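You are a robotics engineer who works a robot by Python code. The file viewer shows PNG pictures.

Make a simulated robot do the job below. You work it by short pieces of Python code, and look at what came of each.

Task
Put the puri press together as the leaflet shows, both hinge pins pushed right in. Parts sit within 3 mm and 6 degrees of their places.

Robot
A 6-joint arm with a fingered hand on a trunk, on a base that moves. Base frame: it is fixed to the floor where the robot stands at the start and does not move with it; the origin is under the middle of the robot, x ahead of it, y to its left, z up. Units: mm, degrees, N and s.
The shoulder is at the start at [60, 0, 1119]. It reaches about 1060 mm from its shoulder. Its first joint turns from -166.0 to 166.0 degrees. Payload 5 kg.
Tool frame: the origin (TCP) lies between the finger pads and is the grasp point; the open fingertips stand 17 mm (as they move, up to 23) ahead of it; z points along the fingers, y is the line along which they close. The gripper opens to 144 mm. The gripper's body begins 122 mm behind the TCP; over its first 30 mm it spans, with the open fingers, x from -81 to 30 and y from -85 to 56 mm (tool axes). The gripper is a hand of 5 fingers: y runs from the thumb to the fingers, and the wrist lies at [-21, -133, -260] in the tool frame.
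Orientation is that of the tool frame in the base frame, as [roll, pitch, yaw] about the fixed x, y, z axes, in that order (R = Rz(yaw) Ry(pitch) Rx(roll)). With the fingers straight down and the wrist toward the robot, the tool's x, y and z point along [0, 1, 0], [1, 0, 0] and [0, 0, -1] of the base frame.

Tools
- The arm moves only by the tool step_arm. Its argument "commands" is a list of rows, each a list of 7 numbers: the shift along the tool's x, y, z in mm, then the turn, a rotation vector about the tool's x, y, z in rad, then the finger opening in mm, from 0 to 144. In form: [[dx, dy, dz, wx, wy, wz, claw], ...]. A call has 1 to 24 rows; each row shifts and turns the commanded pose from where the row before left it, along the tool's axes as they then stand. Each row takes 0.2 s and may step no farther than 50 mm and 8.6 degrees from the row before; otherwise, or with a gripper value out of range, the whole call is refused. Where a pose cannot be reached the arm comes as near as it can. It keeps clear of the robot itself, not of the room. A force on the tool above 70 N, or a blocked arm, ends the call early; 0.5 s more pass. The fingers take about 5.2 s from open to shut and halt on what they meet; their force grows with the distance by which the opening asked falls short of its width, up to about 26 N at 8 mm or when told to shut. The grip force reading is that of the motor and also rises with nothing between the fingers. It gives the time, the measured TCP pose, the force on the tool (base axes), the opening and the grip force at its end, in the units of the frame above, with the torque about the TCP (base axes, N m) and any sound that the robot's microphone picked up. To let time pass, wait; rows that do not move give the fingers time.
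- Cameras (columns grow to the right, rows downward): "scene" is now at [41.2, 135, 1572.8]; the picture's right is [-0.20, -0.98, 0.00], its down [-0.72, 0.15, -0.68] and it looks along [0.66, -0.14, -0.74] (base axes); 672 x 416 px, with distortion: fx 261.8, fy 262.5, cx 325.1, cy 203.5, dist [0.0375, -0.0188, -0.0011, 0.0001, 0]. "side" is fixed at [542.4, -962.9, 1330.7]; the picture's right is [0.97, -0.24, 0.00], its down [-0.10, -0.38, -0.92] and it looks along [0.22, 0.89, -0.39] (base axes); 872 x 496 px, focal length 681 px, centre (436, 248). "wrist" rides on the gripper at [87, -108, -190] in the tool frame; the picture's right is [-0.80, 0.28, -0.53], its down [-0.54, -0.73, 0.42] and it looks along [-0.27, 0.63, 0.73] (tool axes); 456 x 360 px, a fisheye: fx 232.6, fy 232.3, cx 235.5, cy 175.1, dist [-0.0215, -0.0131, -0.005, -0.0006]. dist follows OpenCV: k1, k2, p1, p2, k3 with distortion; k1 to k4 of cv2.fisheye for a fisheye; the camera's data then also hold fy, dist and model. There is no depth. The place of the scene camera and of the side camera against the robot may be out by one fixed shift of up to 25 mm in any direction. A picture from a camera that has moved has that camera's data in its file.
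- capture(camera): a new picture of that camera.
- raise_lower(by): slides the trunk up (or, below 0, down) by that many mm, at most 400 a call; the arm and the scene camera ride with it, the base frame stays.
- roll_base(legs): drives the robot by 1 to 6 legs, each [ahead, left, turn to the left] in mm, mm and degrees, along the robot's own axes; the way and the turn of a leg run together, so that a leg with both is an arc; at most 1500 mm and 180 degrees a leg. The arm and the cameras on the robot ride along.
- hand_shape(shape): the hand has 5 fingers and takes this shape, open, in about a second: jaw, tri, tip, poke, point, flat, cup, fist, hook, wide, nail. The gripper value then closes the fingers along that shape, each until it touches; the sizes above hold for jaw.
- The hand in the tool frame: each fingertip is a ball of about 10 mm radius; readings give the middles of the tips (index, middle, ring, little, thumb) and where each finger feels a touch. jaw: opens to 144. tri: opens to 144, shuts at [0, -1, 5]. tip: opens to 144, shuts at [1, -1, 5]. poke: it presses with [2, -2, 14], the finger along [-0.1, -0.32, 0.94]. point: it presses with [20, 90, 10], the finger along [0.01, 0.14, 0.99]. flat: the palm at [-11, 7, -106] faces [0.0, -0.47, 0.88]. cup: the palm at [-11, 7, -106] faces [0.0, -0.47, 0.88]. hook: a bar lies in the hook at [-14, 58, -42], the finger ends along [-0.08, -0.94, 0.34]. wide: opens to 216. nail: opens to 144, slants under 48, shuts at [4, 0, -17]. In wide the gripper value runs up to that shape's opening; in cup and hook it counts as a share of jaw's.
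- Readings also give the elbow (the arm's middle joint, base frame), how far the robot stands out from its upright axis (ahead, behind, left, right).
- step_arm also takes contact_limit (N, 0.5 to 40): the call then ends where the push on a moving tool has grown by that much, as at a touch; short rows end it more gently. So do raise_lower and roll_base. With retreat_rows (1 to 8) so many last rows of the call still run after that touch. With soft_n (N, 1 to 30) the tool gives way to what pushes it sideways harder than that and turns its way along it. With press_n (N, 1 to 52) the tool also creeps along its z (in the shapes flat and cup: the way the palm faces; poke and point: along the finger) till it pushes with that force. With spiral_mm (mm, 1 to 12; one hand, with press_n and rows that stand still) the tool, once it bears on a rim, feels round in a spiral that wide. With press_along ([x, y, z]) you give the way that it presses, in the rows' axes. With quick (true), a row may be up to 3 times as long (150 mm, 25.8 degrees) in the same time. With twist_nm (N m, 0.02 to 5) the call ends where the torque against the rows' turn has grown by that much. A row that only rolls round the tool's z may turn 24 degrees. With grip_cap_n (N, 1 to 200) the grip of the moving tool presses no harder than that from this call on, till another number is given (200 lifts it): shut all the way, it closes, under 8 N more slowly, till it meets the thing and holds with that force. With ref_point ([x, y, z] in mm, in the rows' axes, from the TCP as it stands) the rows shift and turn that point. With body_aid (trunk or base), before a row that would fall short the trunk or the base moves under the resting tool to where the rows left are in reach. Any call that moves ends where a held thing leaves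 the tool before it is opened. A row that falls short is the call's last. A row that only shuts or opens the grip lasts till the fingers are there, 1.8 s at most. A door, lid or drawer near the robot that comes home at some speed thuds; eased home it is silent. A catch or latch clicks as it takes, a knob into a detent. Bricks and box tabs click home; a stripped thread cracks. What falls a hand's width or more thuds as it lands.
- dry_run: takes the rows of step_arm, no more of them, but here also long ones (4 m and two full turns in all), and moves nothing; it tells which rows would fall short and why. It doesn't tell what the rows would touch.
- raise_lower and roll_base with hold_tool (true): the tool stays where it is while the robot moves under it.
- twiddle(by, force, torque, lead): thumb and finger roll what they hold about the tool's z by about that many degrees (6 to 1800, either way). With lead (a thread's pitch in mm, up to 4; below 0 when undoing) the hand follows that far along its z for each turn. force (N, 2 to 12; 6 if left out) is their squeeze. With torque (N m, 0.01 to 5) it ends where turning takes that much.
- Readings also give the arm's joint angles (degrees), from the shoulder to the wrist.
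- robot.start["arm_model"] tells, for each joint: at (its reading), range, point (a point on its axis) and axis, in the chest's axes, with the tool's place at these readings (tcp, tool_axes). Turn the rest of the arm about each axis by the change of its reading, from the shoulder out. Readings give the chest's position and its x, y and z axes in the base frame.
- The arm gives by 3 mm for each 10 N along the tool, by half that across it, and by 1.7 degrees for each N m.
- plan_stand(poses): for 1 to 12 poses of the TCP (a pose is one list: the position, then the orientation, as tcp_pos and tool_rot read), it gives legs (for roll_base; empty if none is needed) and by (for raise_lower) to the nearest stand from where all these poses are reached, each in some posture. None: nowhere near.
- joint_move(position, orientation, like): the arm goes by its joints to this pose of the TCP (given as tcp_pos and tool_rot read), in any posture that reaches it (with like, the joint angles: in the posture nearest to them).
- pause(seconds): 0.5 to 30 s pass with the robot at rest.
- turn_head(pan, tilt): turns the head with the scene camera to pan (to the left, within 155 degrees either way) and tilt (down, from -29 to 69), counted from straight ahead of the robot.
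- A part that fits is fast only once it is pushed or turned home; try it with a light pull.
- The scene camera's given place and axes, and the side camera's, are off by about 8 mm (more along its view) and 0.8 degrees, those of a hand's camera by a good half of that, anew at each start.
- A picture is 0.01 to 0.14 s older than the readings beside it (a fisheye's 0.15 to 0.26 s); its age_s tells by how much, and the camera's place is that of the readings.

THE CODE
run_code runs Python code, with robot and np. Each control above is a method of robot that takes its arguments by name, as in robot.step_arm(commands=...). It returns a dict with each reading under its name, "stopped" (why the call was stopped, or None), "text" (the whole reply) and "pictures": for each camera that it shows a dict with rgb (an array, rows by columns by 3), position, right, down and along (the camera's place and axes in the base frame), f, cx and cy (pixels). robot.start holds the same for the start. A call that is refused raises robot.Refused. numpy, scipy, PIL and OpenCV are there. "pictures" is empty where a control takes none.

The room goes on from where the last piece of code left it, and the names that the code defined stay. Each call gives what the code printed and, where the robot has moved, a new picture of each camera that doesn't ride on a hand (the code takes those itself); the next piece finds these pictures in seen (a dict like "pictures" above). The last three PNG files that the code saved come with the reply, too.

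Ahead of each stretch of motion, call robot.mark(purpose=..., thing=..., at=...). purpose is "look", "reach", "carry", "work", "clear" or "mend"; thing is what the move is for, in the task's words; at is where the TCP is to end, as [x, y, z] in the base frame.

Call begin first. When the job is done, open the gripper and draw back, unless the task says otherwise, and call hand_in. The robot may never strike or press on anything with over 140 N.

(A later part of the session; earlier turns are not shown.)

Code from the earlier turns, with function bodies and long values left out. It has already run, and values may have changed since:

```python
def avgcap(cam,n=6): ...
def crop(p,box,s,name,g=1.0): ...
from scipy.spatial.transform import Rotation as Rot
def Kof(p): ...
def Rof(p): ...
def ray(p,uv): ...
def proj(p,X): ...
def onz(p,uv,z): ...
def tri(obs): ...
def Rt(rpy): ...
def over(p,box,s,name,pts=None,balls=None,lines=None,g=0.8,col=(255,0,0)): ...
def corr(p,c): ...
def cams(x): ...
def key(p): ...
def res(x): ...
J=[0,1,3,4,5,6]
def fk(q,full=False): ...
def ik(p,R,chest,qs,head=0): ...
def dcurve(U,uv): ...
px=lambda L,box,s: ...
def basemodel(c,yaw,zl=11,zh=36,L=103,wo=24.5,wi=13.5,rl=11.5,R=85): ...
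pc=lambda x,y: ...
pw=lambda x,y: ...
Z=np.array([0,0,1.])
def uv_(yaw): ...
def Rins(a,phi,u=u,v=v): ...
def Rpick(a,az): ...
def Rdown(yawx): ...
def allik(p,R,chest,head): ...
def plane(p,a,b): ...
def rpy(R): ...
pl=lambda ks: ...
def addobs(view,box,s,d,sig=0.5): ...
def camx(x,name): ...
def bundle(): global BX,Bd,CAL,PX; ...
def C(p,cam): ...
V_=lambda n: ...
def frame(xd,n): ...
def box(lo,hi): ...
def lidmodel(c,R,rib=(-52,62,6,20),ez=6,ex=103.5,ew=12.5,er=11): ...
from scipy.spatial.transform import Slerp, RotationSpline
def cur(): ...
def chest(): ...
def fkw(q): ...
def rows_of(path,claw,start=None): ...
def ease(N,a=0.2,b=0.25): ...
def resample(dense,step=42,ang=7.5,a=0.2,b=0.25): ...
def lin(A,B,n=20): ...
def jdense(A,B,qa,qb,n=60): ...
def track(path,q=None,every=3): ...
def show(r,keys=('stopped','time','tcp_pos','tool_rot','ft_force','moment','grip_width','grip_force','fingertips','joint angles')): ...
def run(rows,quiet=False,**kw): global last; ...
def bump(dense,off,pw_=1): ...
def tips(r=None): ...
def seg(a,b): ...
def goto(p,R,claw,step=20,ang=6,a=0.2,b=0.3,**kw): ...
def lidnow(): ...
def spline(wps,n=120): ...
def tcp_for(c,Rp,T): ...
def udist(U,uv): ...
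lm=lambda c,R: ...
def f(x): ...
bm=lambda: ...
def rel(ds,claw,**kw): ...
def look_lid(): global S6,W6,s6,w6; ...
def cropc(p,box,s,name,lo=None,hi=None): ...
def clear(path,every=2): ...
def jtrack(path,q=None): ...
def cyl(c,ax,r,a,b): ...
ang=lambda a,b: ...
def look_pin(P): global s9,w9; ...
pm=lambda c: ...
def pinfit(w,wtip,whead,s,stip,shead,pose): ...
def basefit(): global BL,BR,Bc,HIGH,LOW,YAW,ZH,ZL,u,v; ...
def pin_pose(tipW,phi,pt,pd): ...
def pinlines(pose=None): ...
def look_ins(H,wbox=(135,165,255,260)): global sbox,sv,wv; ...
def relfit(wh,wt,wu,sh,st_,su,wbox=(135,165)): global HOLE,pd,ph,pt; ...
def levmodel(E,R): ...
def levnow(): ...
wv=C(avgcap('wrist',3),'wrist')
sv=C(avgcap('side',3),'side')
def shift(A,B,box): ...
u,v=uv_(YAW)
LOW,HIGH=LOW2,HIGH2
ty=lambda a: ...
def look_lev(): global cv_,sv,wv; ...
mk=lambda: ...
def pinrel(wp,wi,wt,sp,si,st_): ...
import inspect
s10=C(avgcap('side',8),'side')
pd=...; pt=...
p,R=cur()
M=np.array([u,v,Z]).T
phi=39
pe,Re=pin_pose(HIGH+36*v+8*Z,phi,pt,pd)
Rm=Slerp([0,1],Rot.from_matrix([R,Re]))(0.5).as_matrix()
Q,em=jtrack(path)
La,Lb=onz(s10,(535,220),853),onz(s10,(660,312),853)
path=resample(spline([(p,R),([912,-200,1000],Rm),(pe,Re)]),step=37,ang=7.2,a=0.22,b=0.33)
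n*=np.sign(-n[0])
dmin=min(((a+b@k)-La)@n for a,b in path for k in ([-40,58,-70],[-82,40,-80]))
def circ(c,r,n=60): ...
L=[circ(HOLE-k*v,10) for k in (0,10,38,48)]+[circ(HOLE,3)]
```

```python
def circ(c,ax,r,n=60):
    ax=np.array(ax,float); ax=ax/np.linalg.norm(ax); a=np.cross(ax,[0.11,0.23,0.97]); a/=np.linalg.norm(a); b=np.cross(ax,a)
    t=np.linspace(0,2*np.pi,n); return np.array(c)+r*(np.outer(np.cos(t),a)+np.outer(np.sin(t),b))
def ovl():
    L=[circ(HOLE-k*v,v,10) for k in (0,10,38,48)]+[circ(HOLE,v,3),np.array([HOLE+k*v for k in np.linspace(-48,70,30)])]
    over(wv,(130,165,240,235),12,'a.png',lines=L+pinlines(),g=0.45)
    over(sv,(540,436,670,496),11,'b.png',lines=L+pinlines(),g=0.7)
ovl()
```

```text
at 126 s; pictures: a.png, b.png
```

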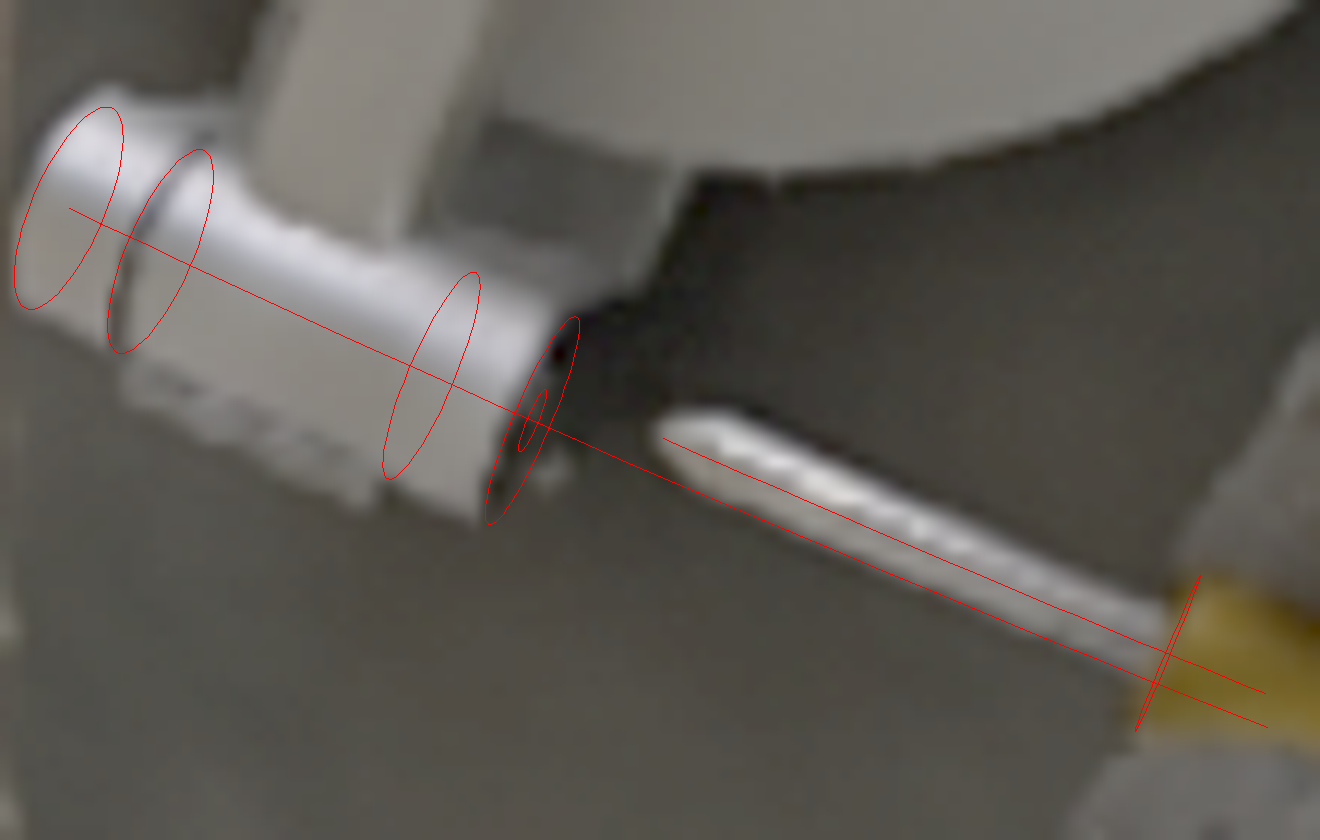

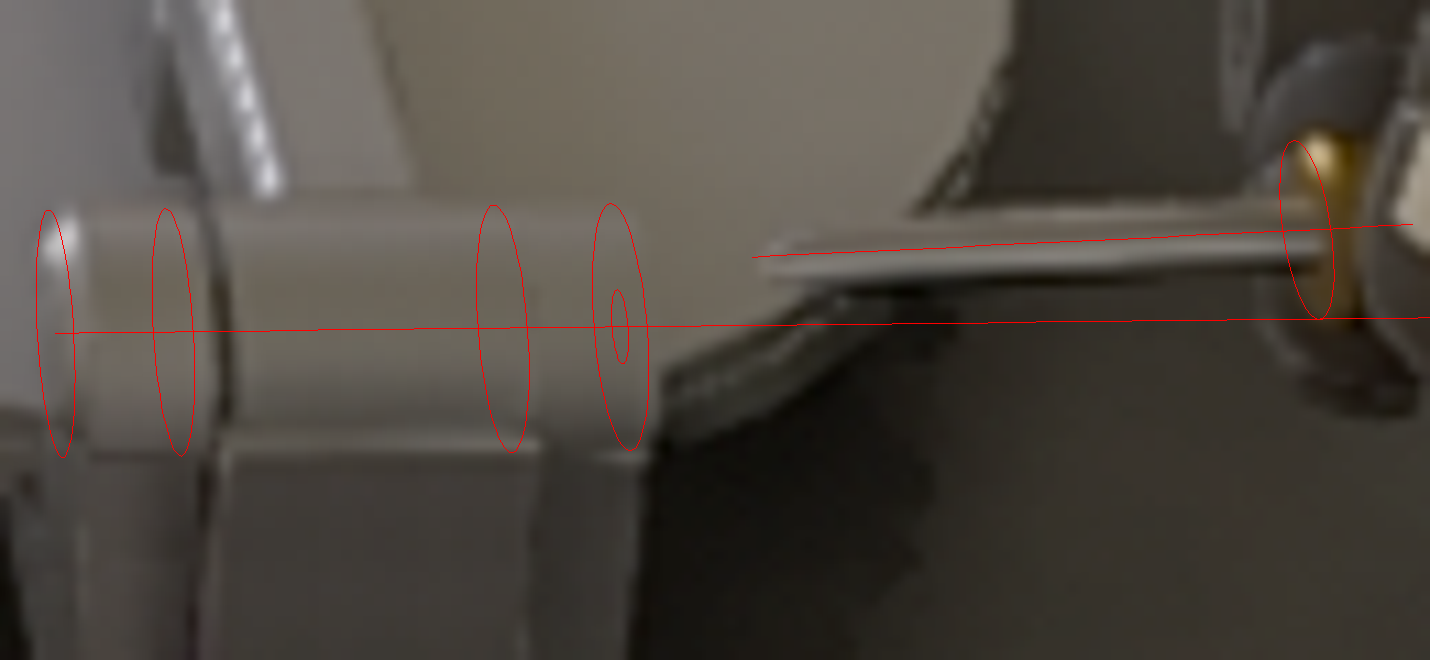

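```python
pg,Rg=pin_pose(HOLE+4.5*v,phi,pt,pd)
robot.mark(purpose="carry",thing="second hinge pin",at=[float(x) for x in pg])
goto(pg,Rg,0,step=6,ang=2.5); print(pg)
look_ins(HIGH)
```

```text
stopped: None
time: 126.3
tcp_pos: [882.7, -532.8, 903.7]
tool_rot: [-139.2, -16.3, 154.6]
ft_force: [0.2, 0.2, -0.1]
moment: [-0.01, -0.03, 0.0]
grip_width: 11.3
grip_force: 10.0
shape: tip
fingertips: [[0.7, 12.6, 5.6], [-12.4, -3.6, -83.3], [-35.2, -6.1, -93.2], [-52.1, -8.3, -100.3], [0.9, -17.8, 4.1]]
touch: [[1.8, 6.5, 3.5], -, -, -, [1.5, -10.3, 1.6]]
joint angles: [13.4, 62.5, 0.0, 43.5, -41.9, 107.9, -137.2]
joints allow a turn about the tool's z of: [70.0, -10.0]
[ 883.07 -532.78  902.59]
sbox (np.int64(544), np.int64(415), np.int64(674), np.int64(495))
at 126 s; pictures: scene, side, a.png, b.png, c.png
```

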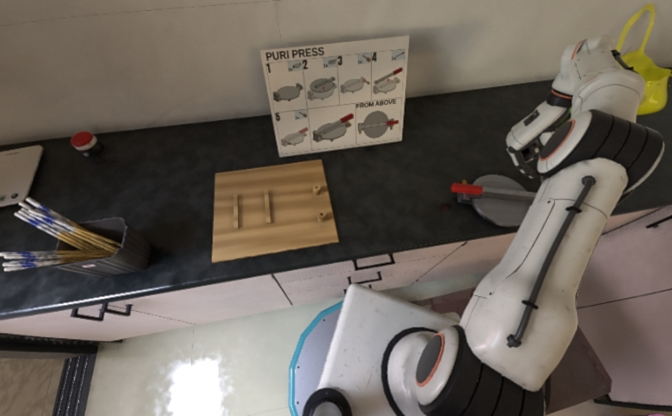

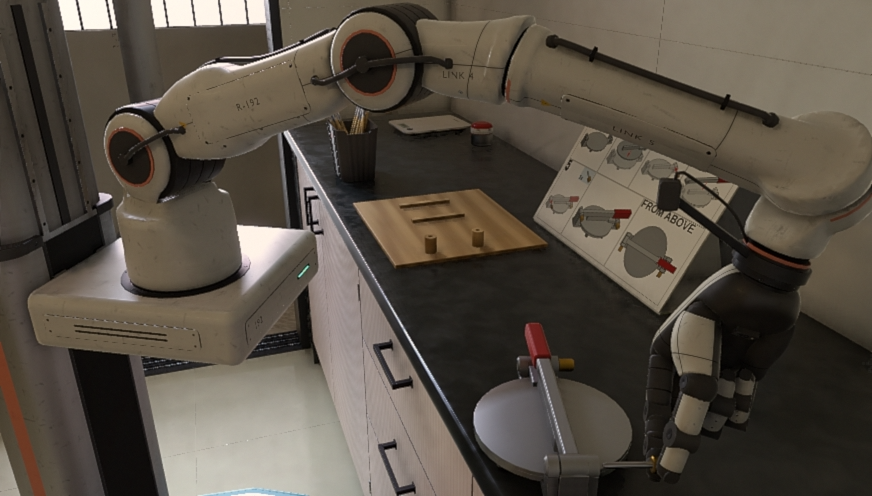

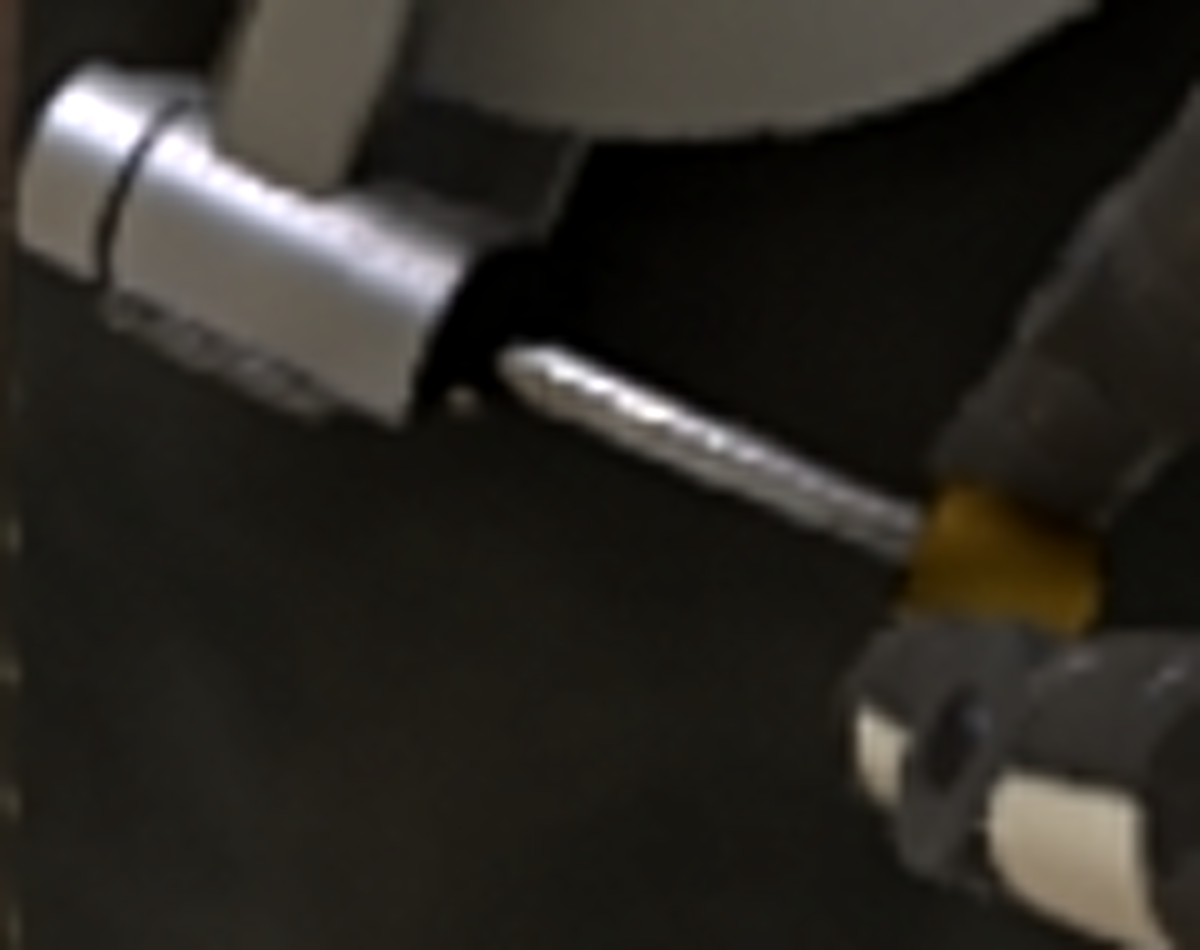

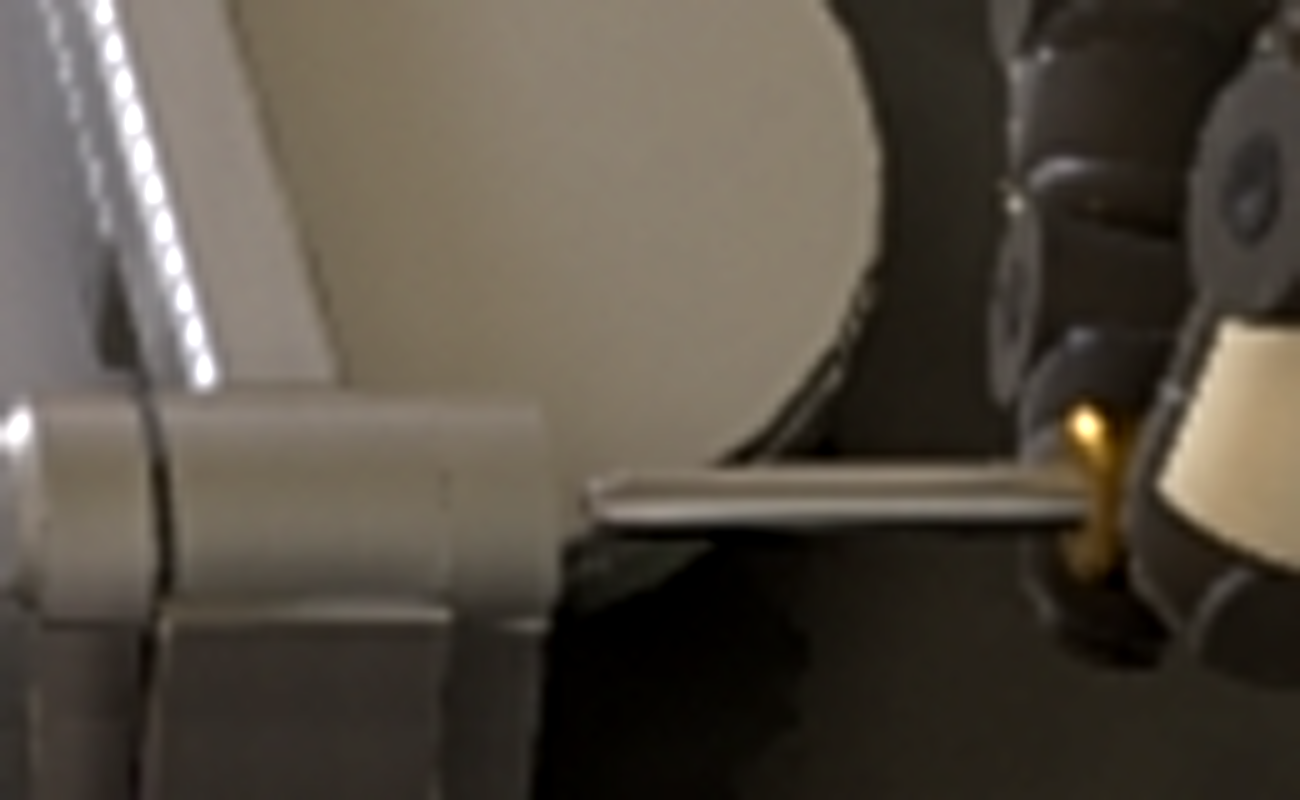

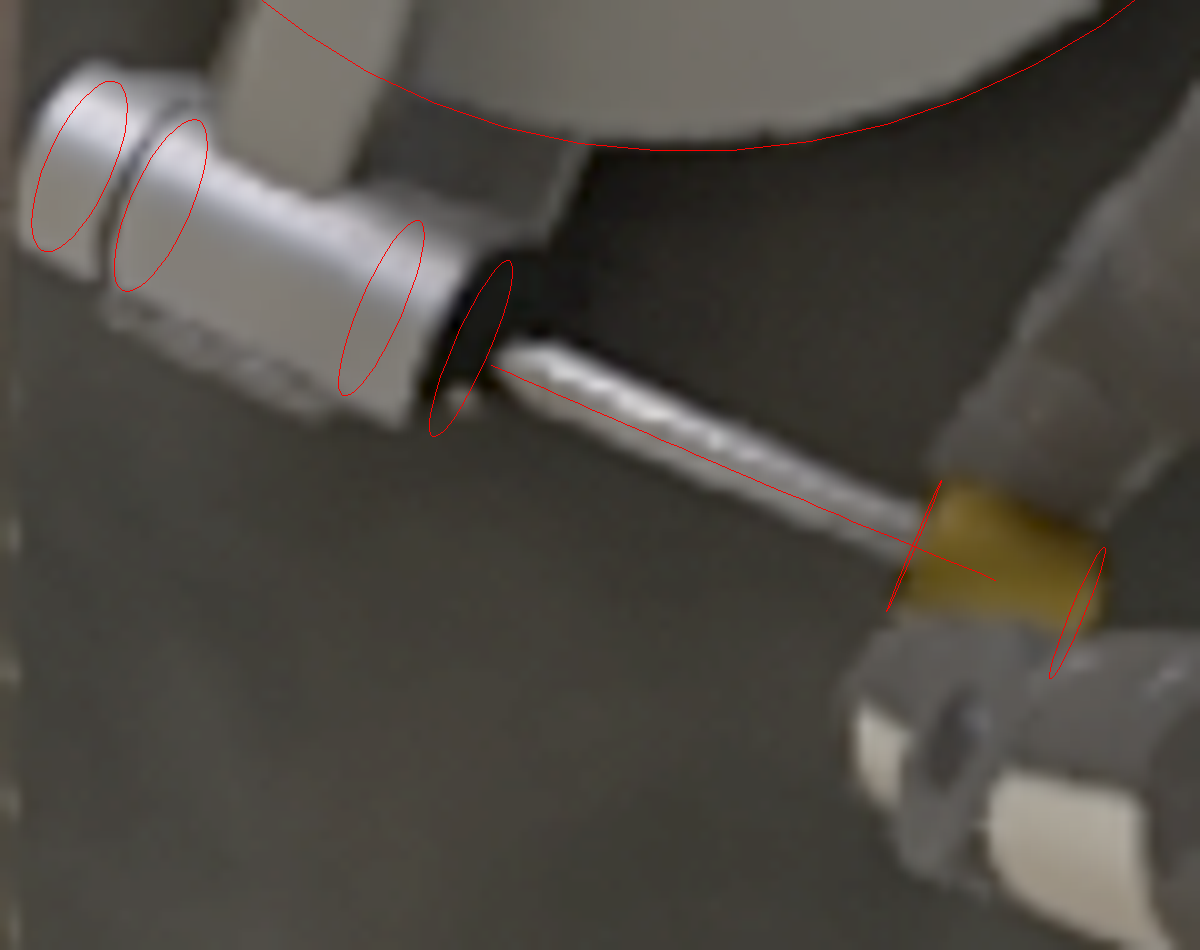

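```python
relfit((446,338),(497,360),(915,538),(533,511),(583,501),(1088,493))
ovl()
# side-camera vertical profiles: lug and shaft
g=sv['rgb'].astype(float).mean(2)
print('rows',list(range(450,482)))
for x0,x1 in ((591,597),(575,585),(549,556),(628,640),(605,611)):
    print(x0,g[450:482,x0:x1].mean(1).round().astype(int).tolist())
```

```text
hole [ 821.42 -518.7   903.75] vs model(u,v,z) [-104.05   22.25   32.41] [array([0.8, 0.8]), array([-1.3, -0.4])]
tip-hole [0.41 5.36 0.46] [array([0.4, 0.4]), array([-0.6, -0.2])] under-hole [ 0.6  52.29  0.51] [array([0.7, 0.6]), array([-1. , -0.1])] len 46.934489660081304 dir deg [-0.23 -0.06]
tool [54.12  0.86 19.46] [ 1.6  -0.49  0.26] [0.94 0.02 0.34]
rows [450, 451, 452, 453, 454, 455, 456, 457, 458, 459, 460, 461, 462, 463, 464, 465, 466, 467, 468, 469, 470, 471, 472, 473, 474, 475, 476, 477, 478, 479, 480, 481]
591 [70, 70, 70, 70, 71, 74, 78, 76, 73, 70, 69, 67, 66, 66, 66, 66, 66, 65, 64, 61, 59, 55, 50, 45, 41, 34, 31, 37, 27, 25, 25, 25]
575 [68, 68, 68, 65, 70, 76, 81, 77, 73, 70, 68, 66, 65, 66, 67, 68, 68, 68, 66, 63, 58, 54, 50, 46, 48, 58, 63, 36, 30, 32, 33, 32]
549 [60, 63, 69, 68, 72, 80, 85, 80, 75, 71, 68, 66, 65, 66, 67, 69, 70, 71, 71, 71, 70, 68, 64, 60, 57, 52, 47, 33, 38, 38, 36, 36]
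628 [20, 20, 20, 20, 20, 20, 19, 19, 19, 17, 18, 48, 82, 63, 60, 85, 58, 20, 18, 20, 20, 20, 20, 20, 21, 21, 21, 21, 21, 22, 22, 22]
605 [76, 76, 76, 75, 75, 74, 74, 73, 72, 71, 70, 70, 73, 61, 57, 80, 88, 36, 9, 24, 23, 22, 21, 16, 8, 4, 4, 4, 5, 5, 5, 6]
at 126 s; pictures: a.png, b.png
```

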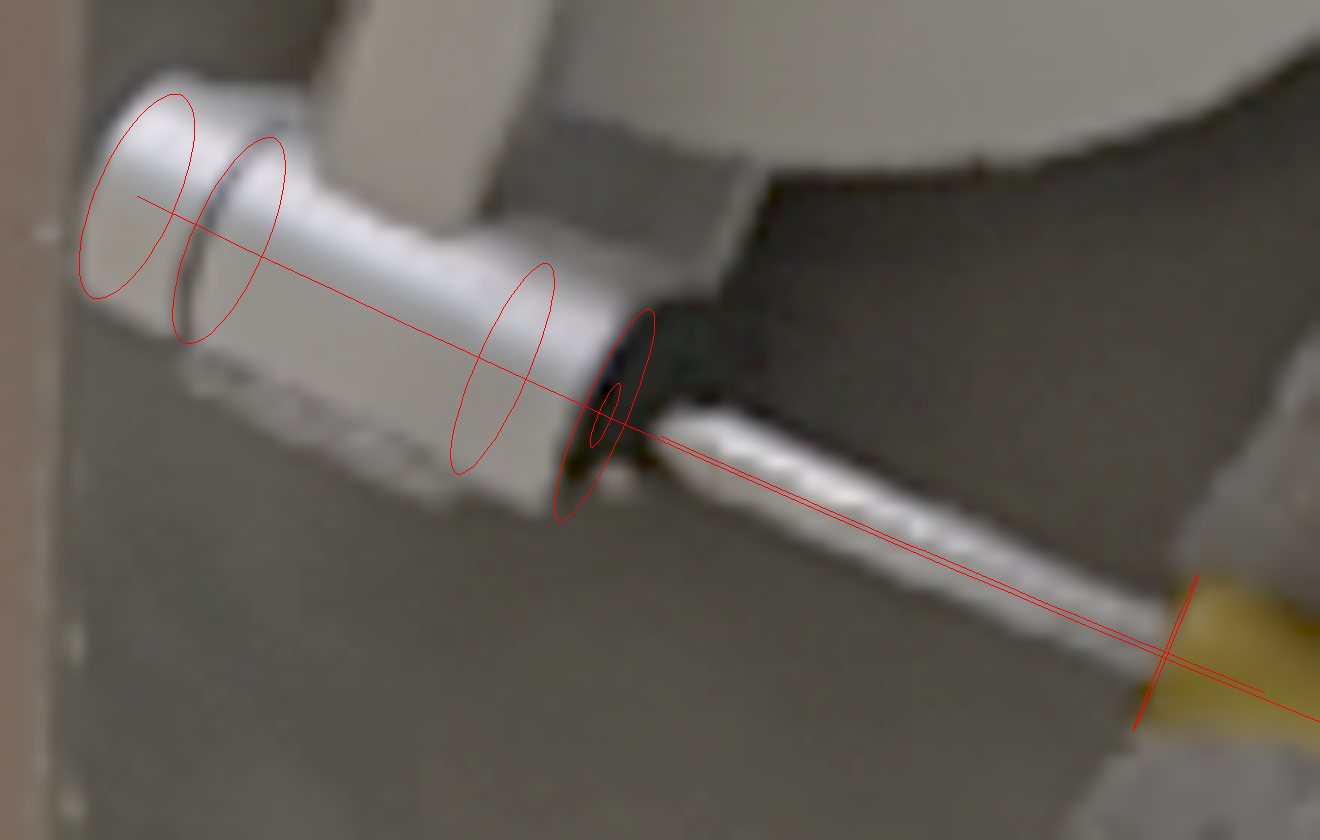

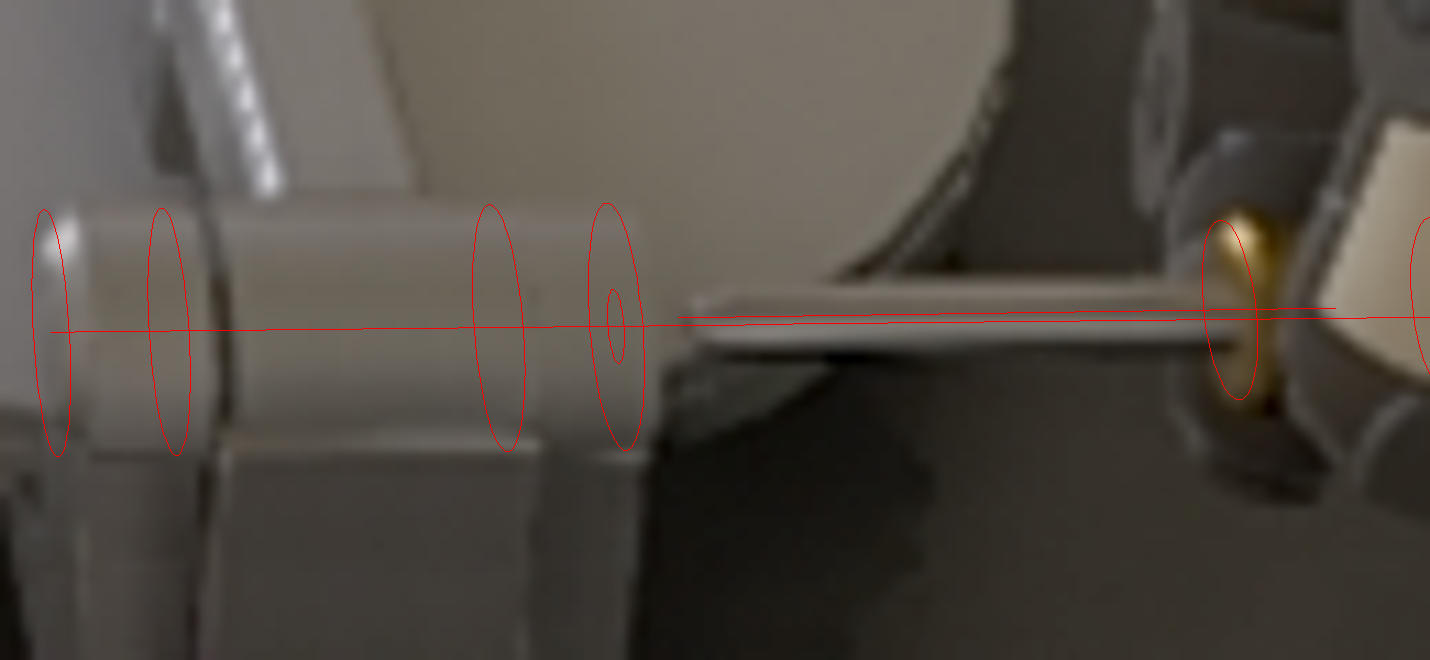

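```python
p0i=cur()[0].copy(); S_pre=sv
robot.mark(purpose="work",thing="second hinge pin",at=[float(x) for x in p0i-52*v])
rel([-1.5*v-0.3*u-0.35*Z,-2*v-0.2*u-0.25*Z]+[-2*v]*9,0,contact_limit=3)
print('travel',(cur()[0]-p0i)@M)
look_ins(HIGH)
```

```text
stopped: None
time: 128.9
tcp_pos: [860.5, -527.1, 902.1]
tool_rot: [-139.1, -16.4, 154.5]
ft_force: [-0.4, 0.7, 0.1]
moment: [0.01, -0.01, 0.0]
grip_width: 10.1
grip_force: 9.8
shape: tip
fingertips: [[1.9, 13.4, 6.1], [-12.4, -3.6, -83.3], [-35.2, -6.1, -93.2], [-52.1, -8.3, -100.3], [0.9, -17.8, 4.1]]
touch: [[2.2, 5.7, 4.4], -, -, -, [1.0, -9.5, 1.0]]
joint angles: [14.2, 57.5, 0.0, 52.8, -39.4, 102.0, -134.5]
joints allow a turn about the tool's z of: [70.0, -20.0]
travel [  0.27 -22.92  -1.6 ]
sbox (np.int64(544), np.int64(415), np.int64(674), np.int64(495))
at 129 s; pictures: scene, side, a.png, b.png, c.png
```

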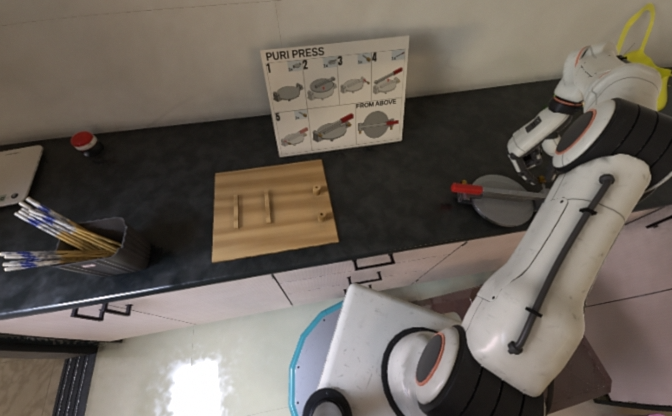

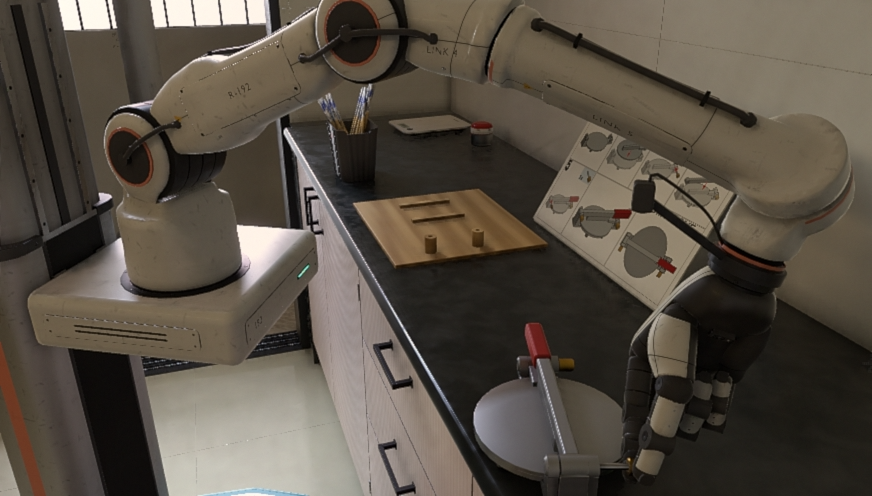

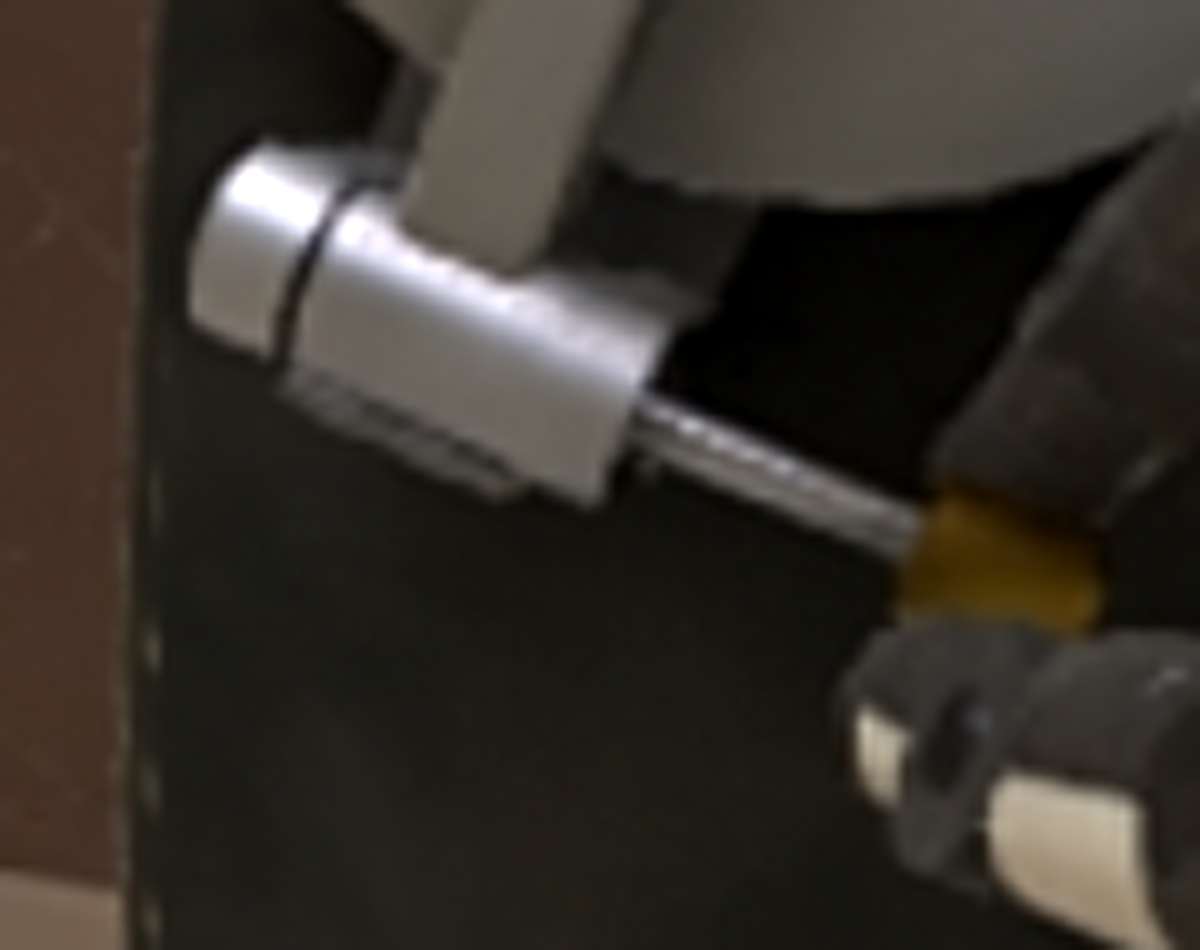

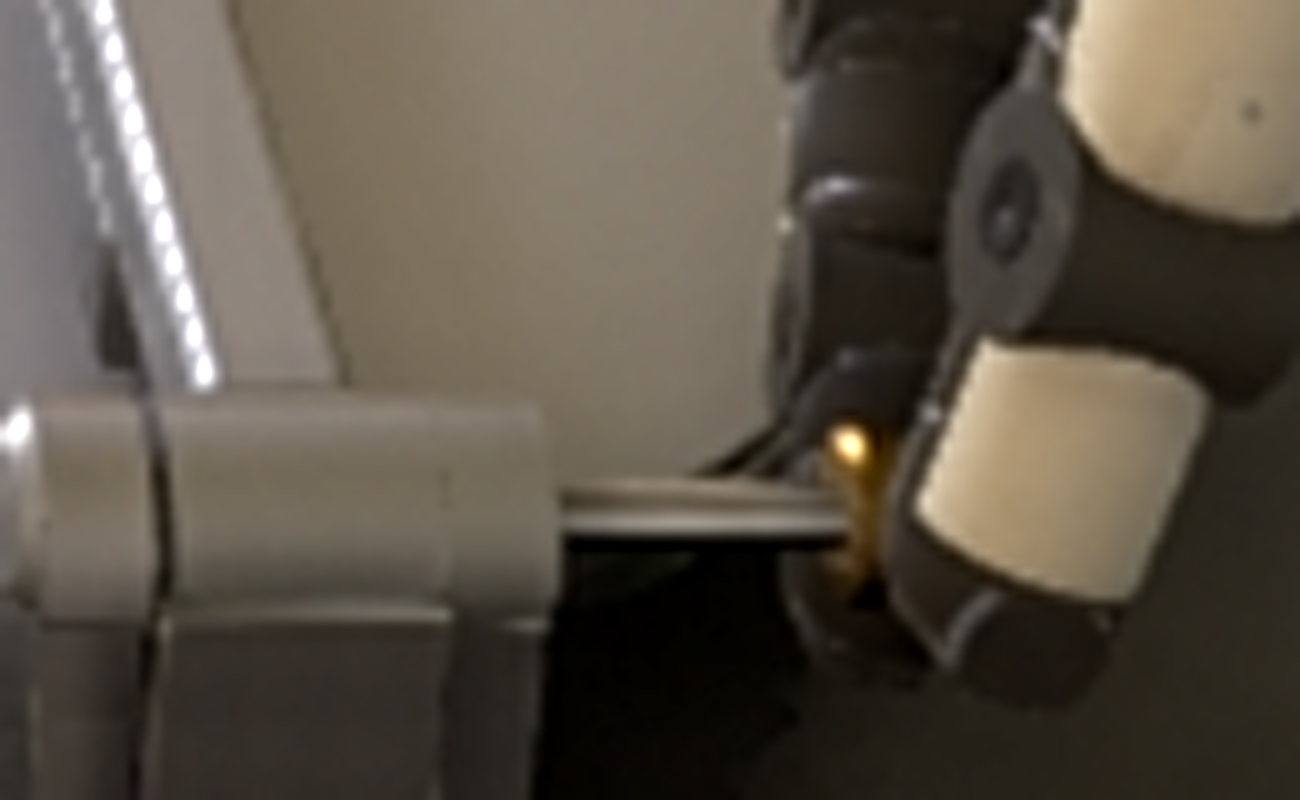

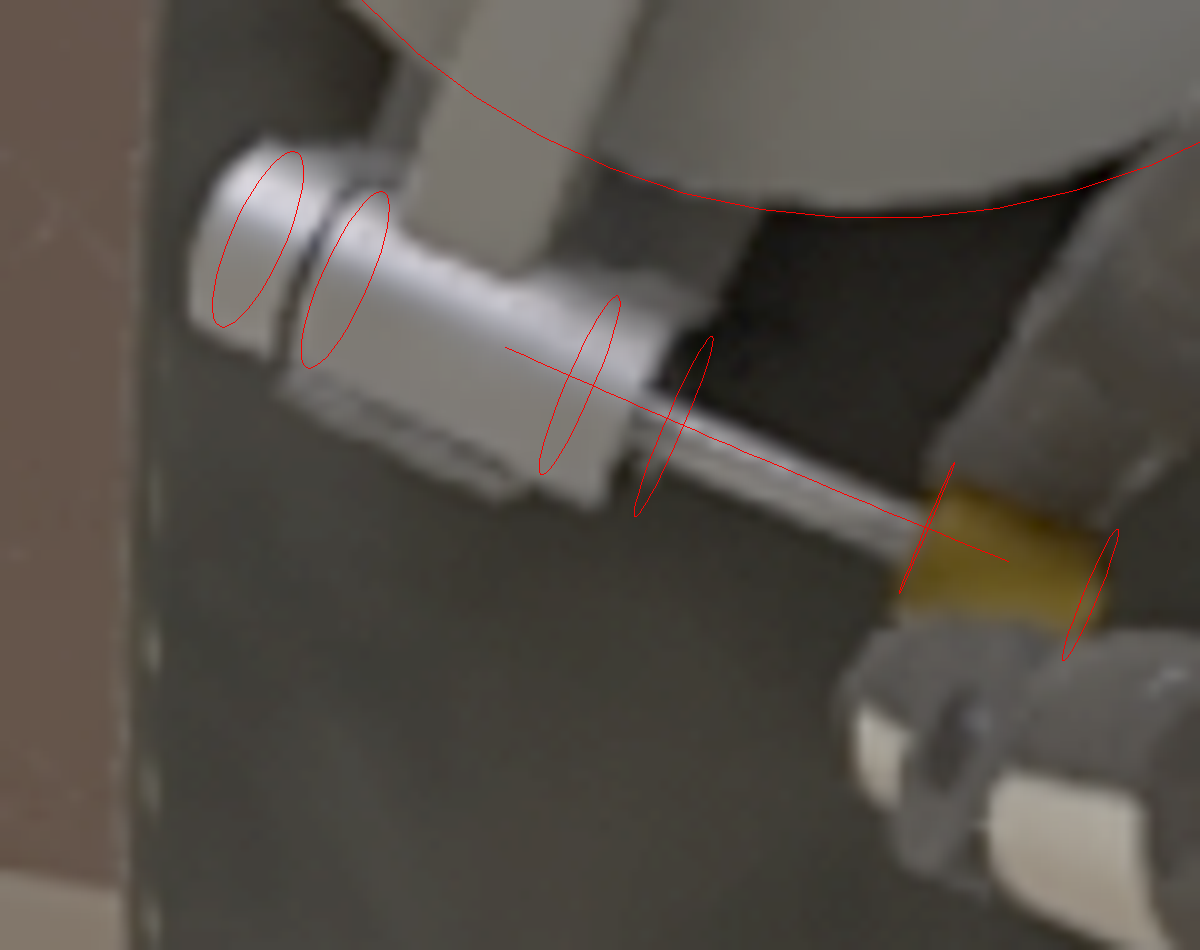

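```python
rel([-2*v+0.15*Z,-3*v+0.15*Z]+[-3*v]*4+[-2*v]*4+[-1.5*v]*4,0,contact_limit=3.5)
print('travel',(cur()[0]-p0i)@M)
look_ins(HIGH)
print(shift(S_pre,sv,(505,345,590,395)),shift(S_pre,sv,(535,445,575,496)))
```

```text
stopped: stopped in row 14: the force on the tool changed by as much as was asked; the commanded pose now lies on the row's line, as far along as the tool got
time: 132.5
tcp_pos: [834.5, -519.8, 904.3]
tool_rot: [-139.2, -16.3, 154.6]
ft_force: [2.3, -0.1, -0.4]
moment: [0.01, -0.08, -0.03]
grip_width: 9.7
grip_force: 10.1
shape: tip
fingertips: [[1.9, 13.4, 6.1], [-12.4, -3.6, -83.3], [-35.2, -6.1, -93.2], [-52.1, -8.3, -100.3], [0.9, -17.8, 4.1]]
touch: [[4.7, 6.6, 5.4], -, -, -, [0.5, -8.2, 2.1]]
joint angles: [15.2, 51.8, 0.0, 62.8, -37.1, 96.0, -132.2]
joints allow a turn about the tool's z of: [70.0, -30.0]
stopped in row 14: the force on the tool changed by as much as was asked; the commanded pose now lies on the row's line, as far along as the tool got
travel [  1.19 -49.91   0.6 ]
sbox (np.int64(544), np.int64(415), np.int64(674), np.int64(495))
[-0.1   0.07] [-1.13  0.32]
at 132 s; pictures: scene, side, a.png, b.png, c.png
```

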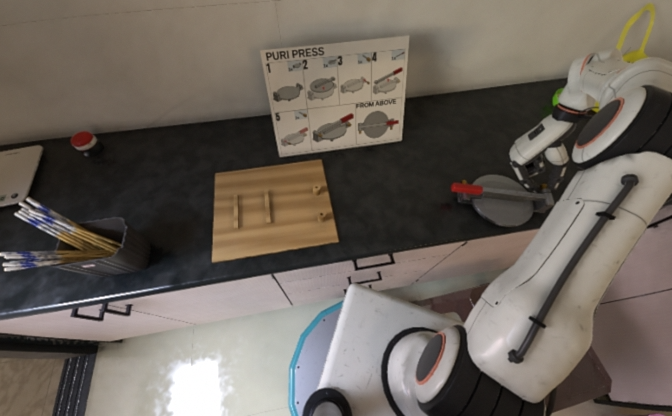

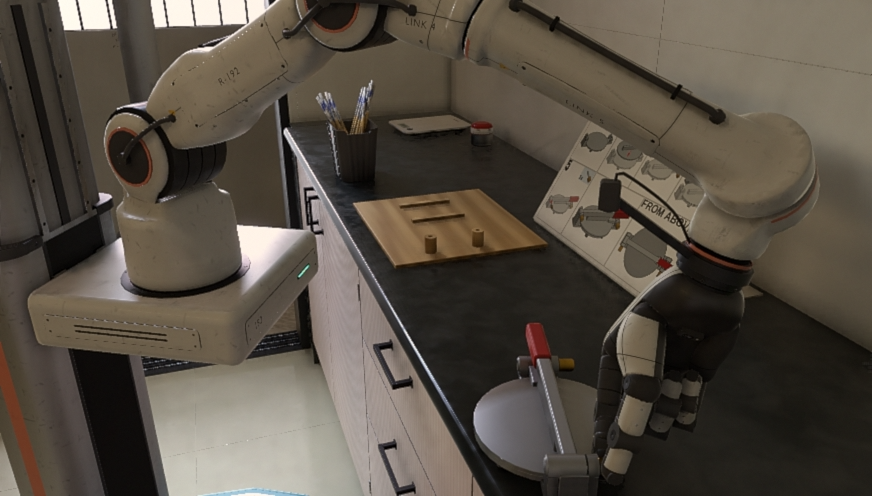

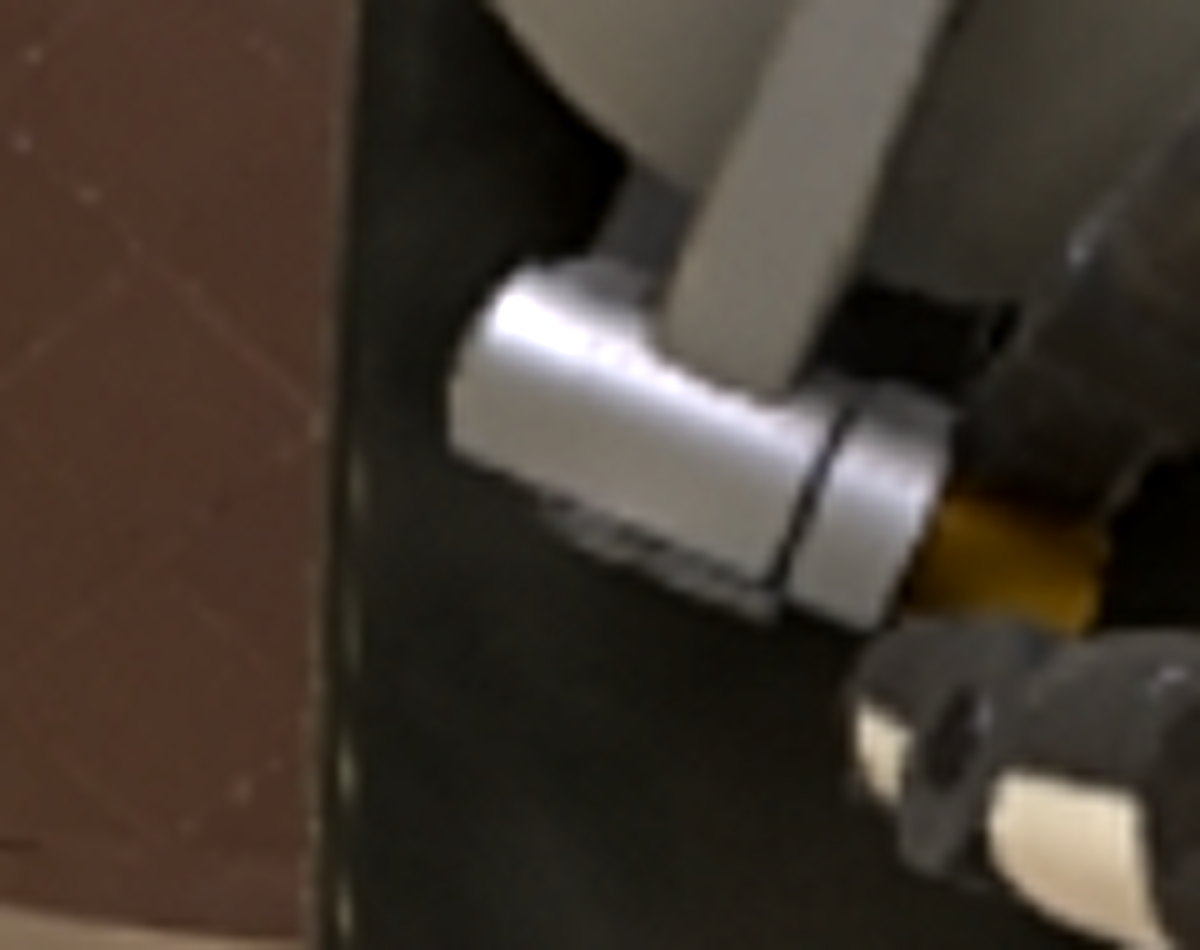

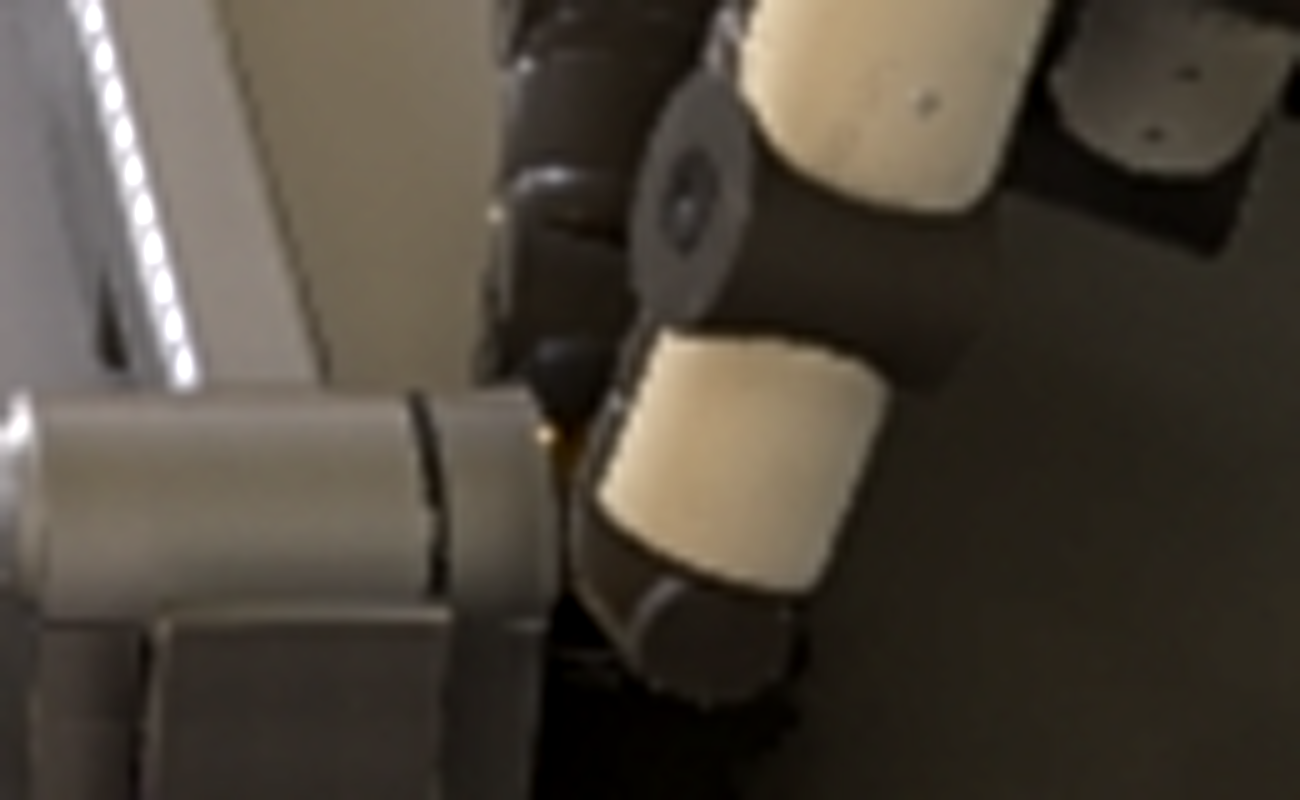

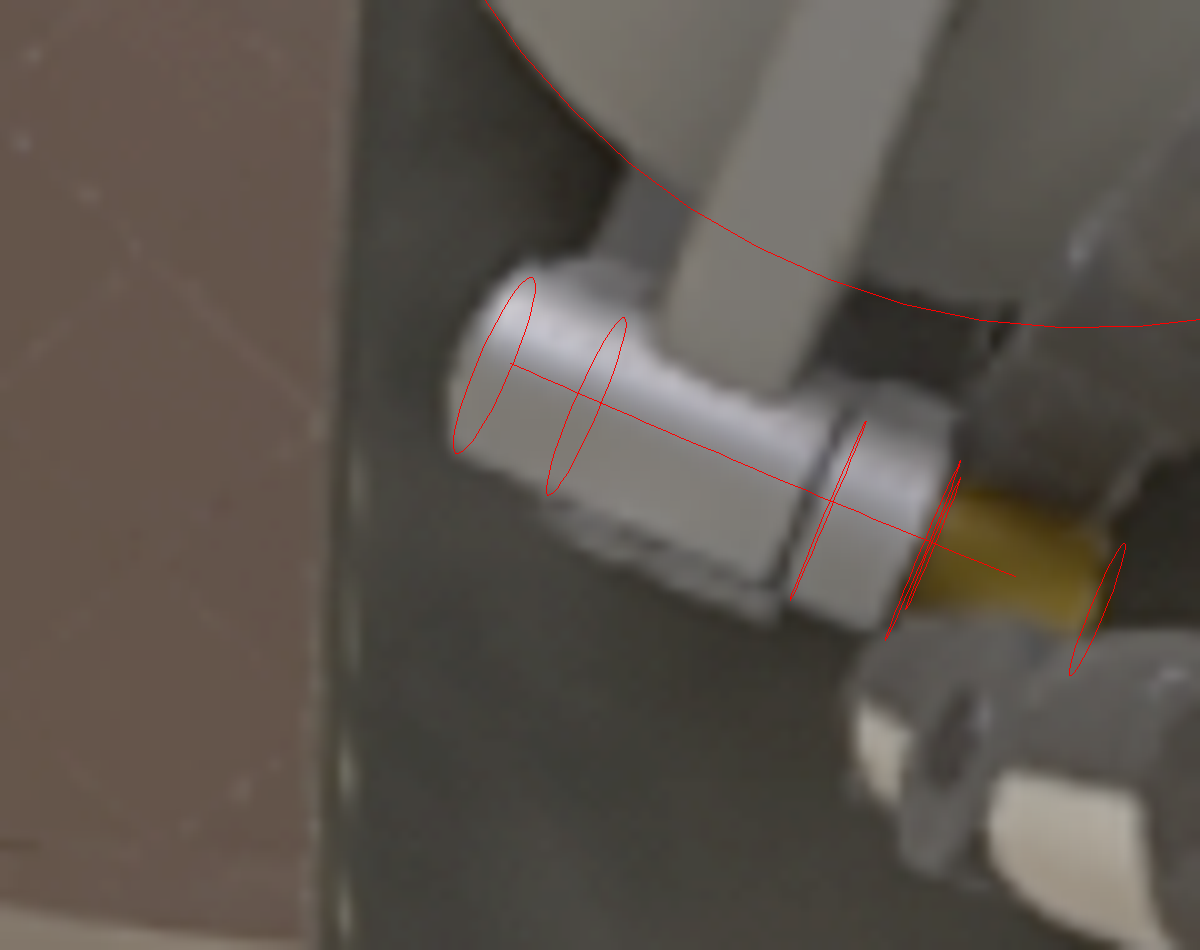

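```python
W_home,S_home=wv,sv; p1i=cur()[0].copy()
robot.mark(purpose="work",thing="second hinge pin",at=[float(x) for x in p1i+2.5*v])
rel([0.8*v,0.9*v,0.8*v,0*v,0*v],0)
print('travel',(cur()[0]-p1i)@M)
look_ins(HIGH)
print(shift(S_home,sv,(535,445,575,496)),shift(S_home,sv,(545,478,590,496)))
```

```text
stopped: None
time: 133.9
tcp_pos: [835.8, -521.8, 902.7]
tool_rot: [-139.1, -16.4, 154.5]
ft_force: [0.8, 0.3, 0.6]
mean force: [-0.03, -0.03, -0.26]
moment: [0.0, -0.02, -0.03]
grip_width: 9.7
grip_force: 9.8
shape: tip
fingertips: [[1.9, 13.4, 6.1], [-12.4, -3.6, -83.3], [-35.2, -6.1, -93.2], [-52.1, -8.3, -100.3], [0.9, -17.4, 3.6]]
touch: [[2.0, 5.9, 3.6], -, -, -, [0.6, -10.3, 2.0]]
joint angles: [15.1, 52.3, 0.0, 62.1, -37.3, 96.4, -132.3]
joints allow a turn about the tool's z of: [70.0, -20.0]
travel [-1.63  1.74 -1.6 ]
sbox (np.int64(544), np.int64(415), np.int64(674), np.int64(495))
[ 0.35 -0.16] [ 0.3  -0.17]
at 134 s; pictures: scene, side, a.png, b.png, c.png
```

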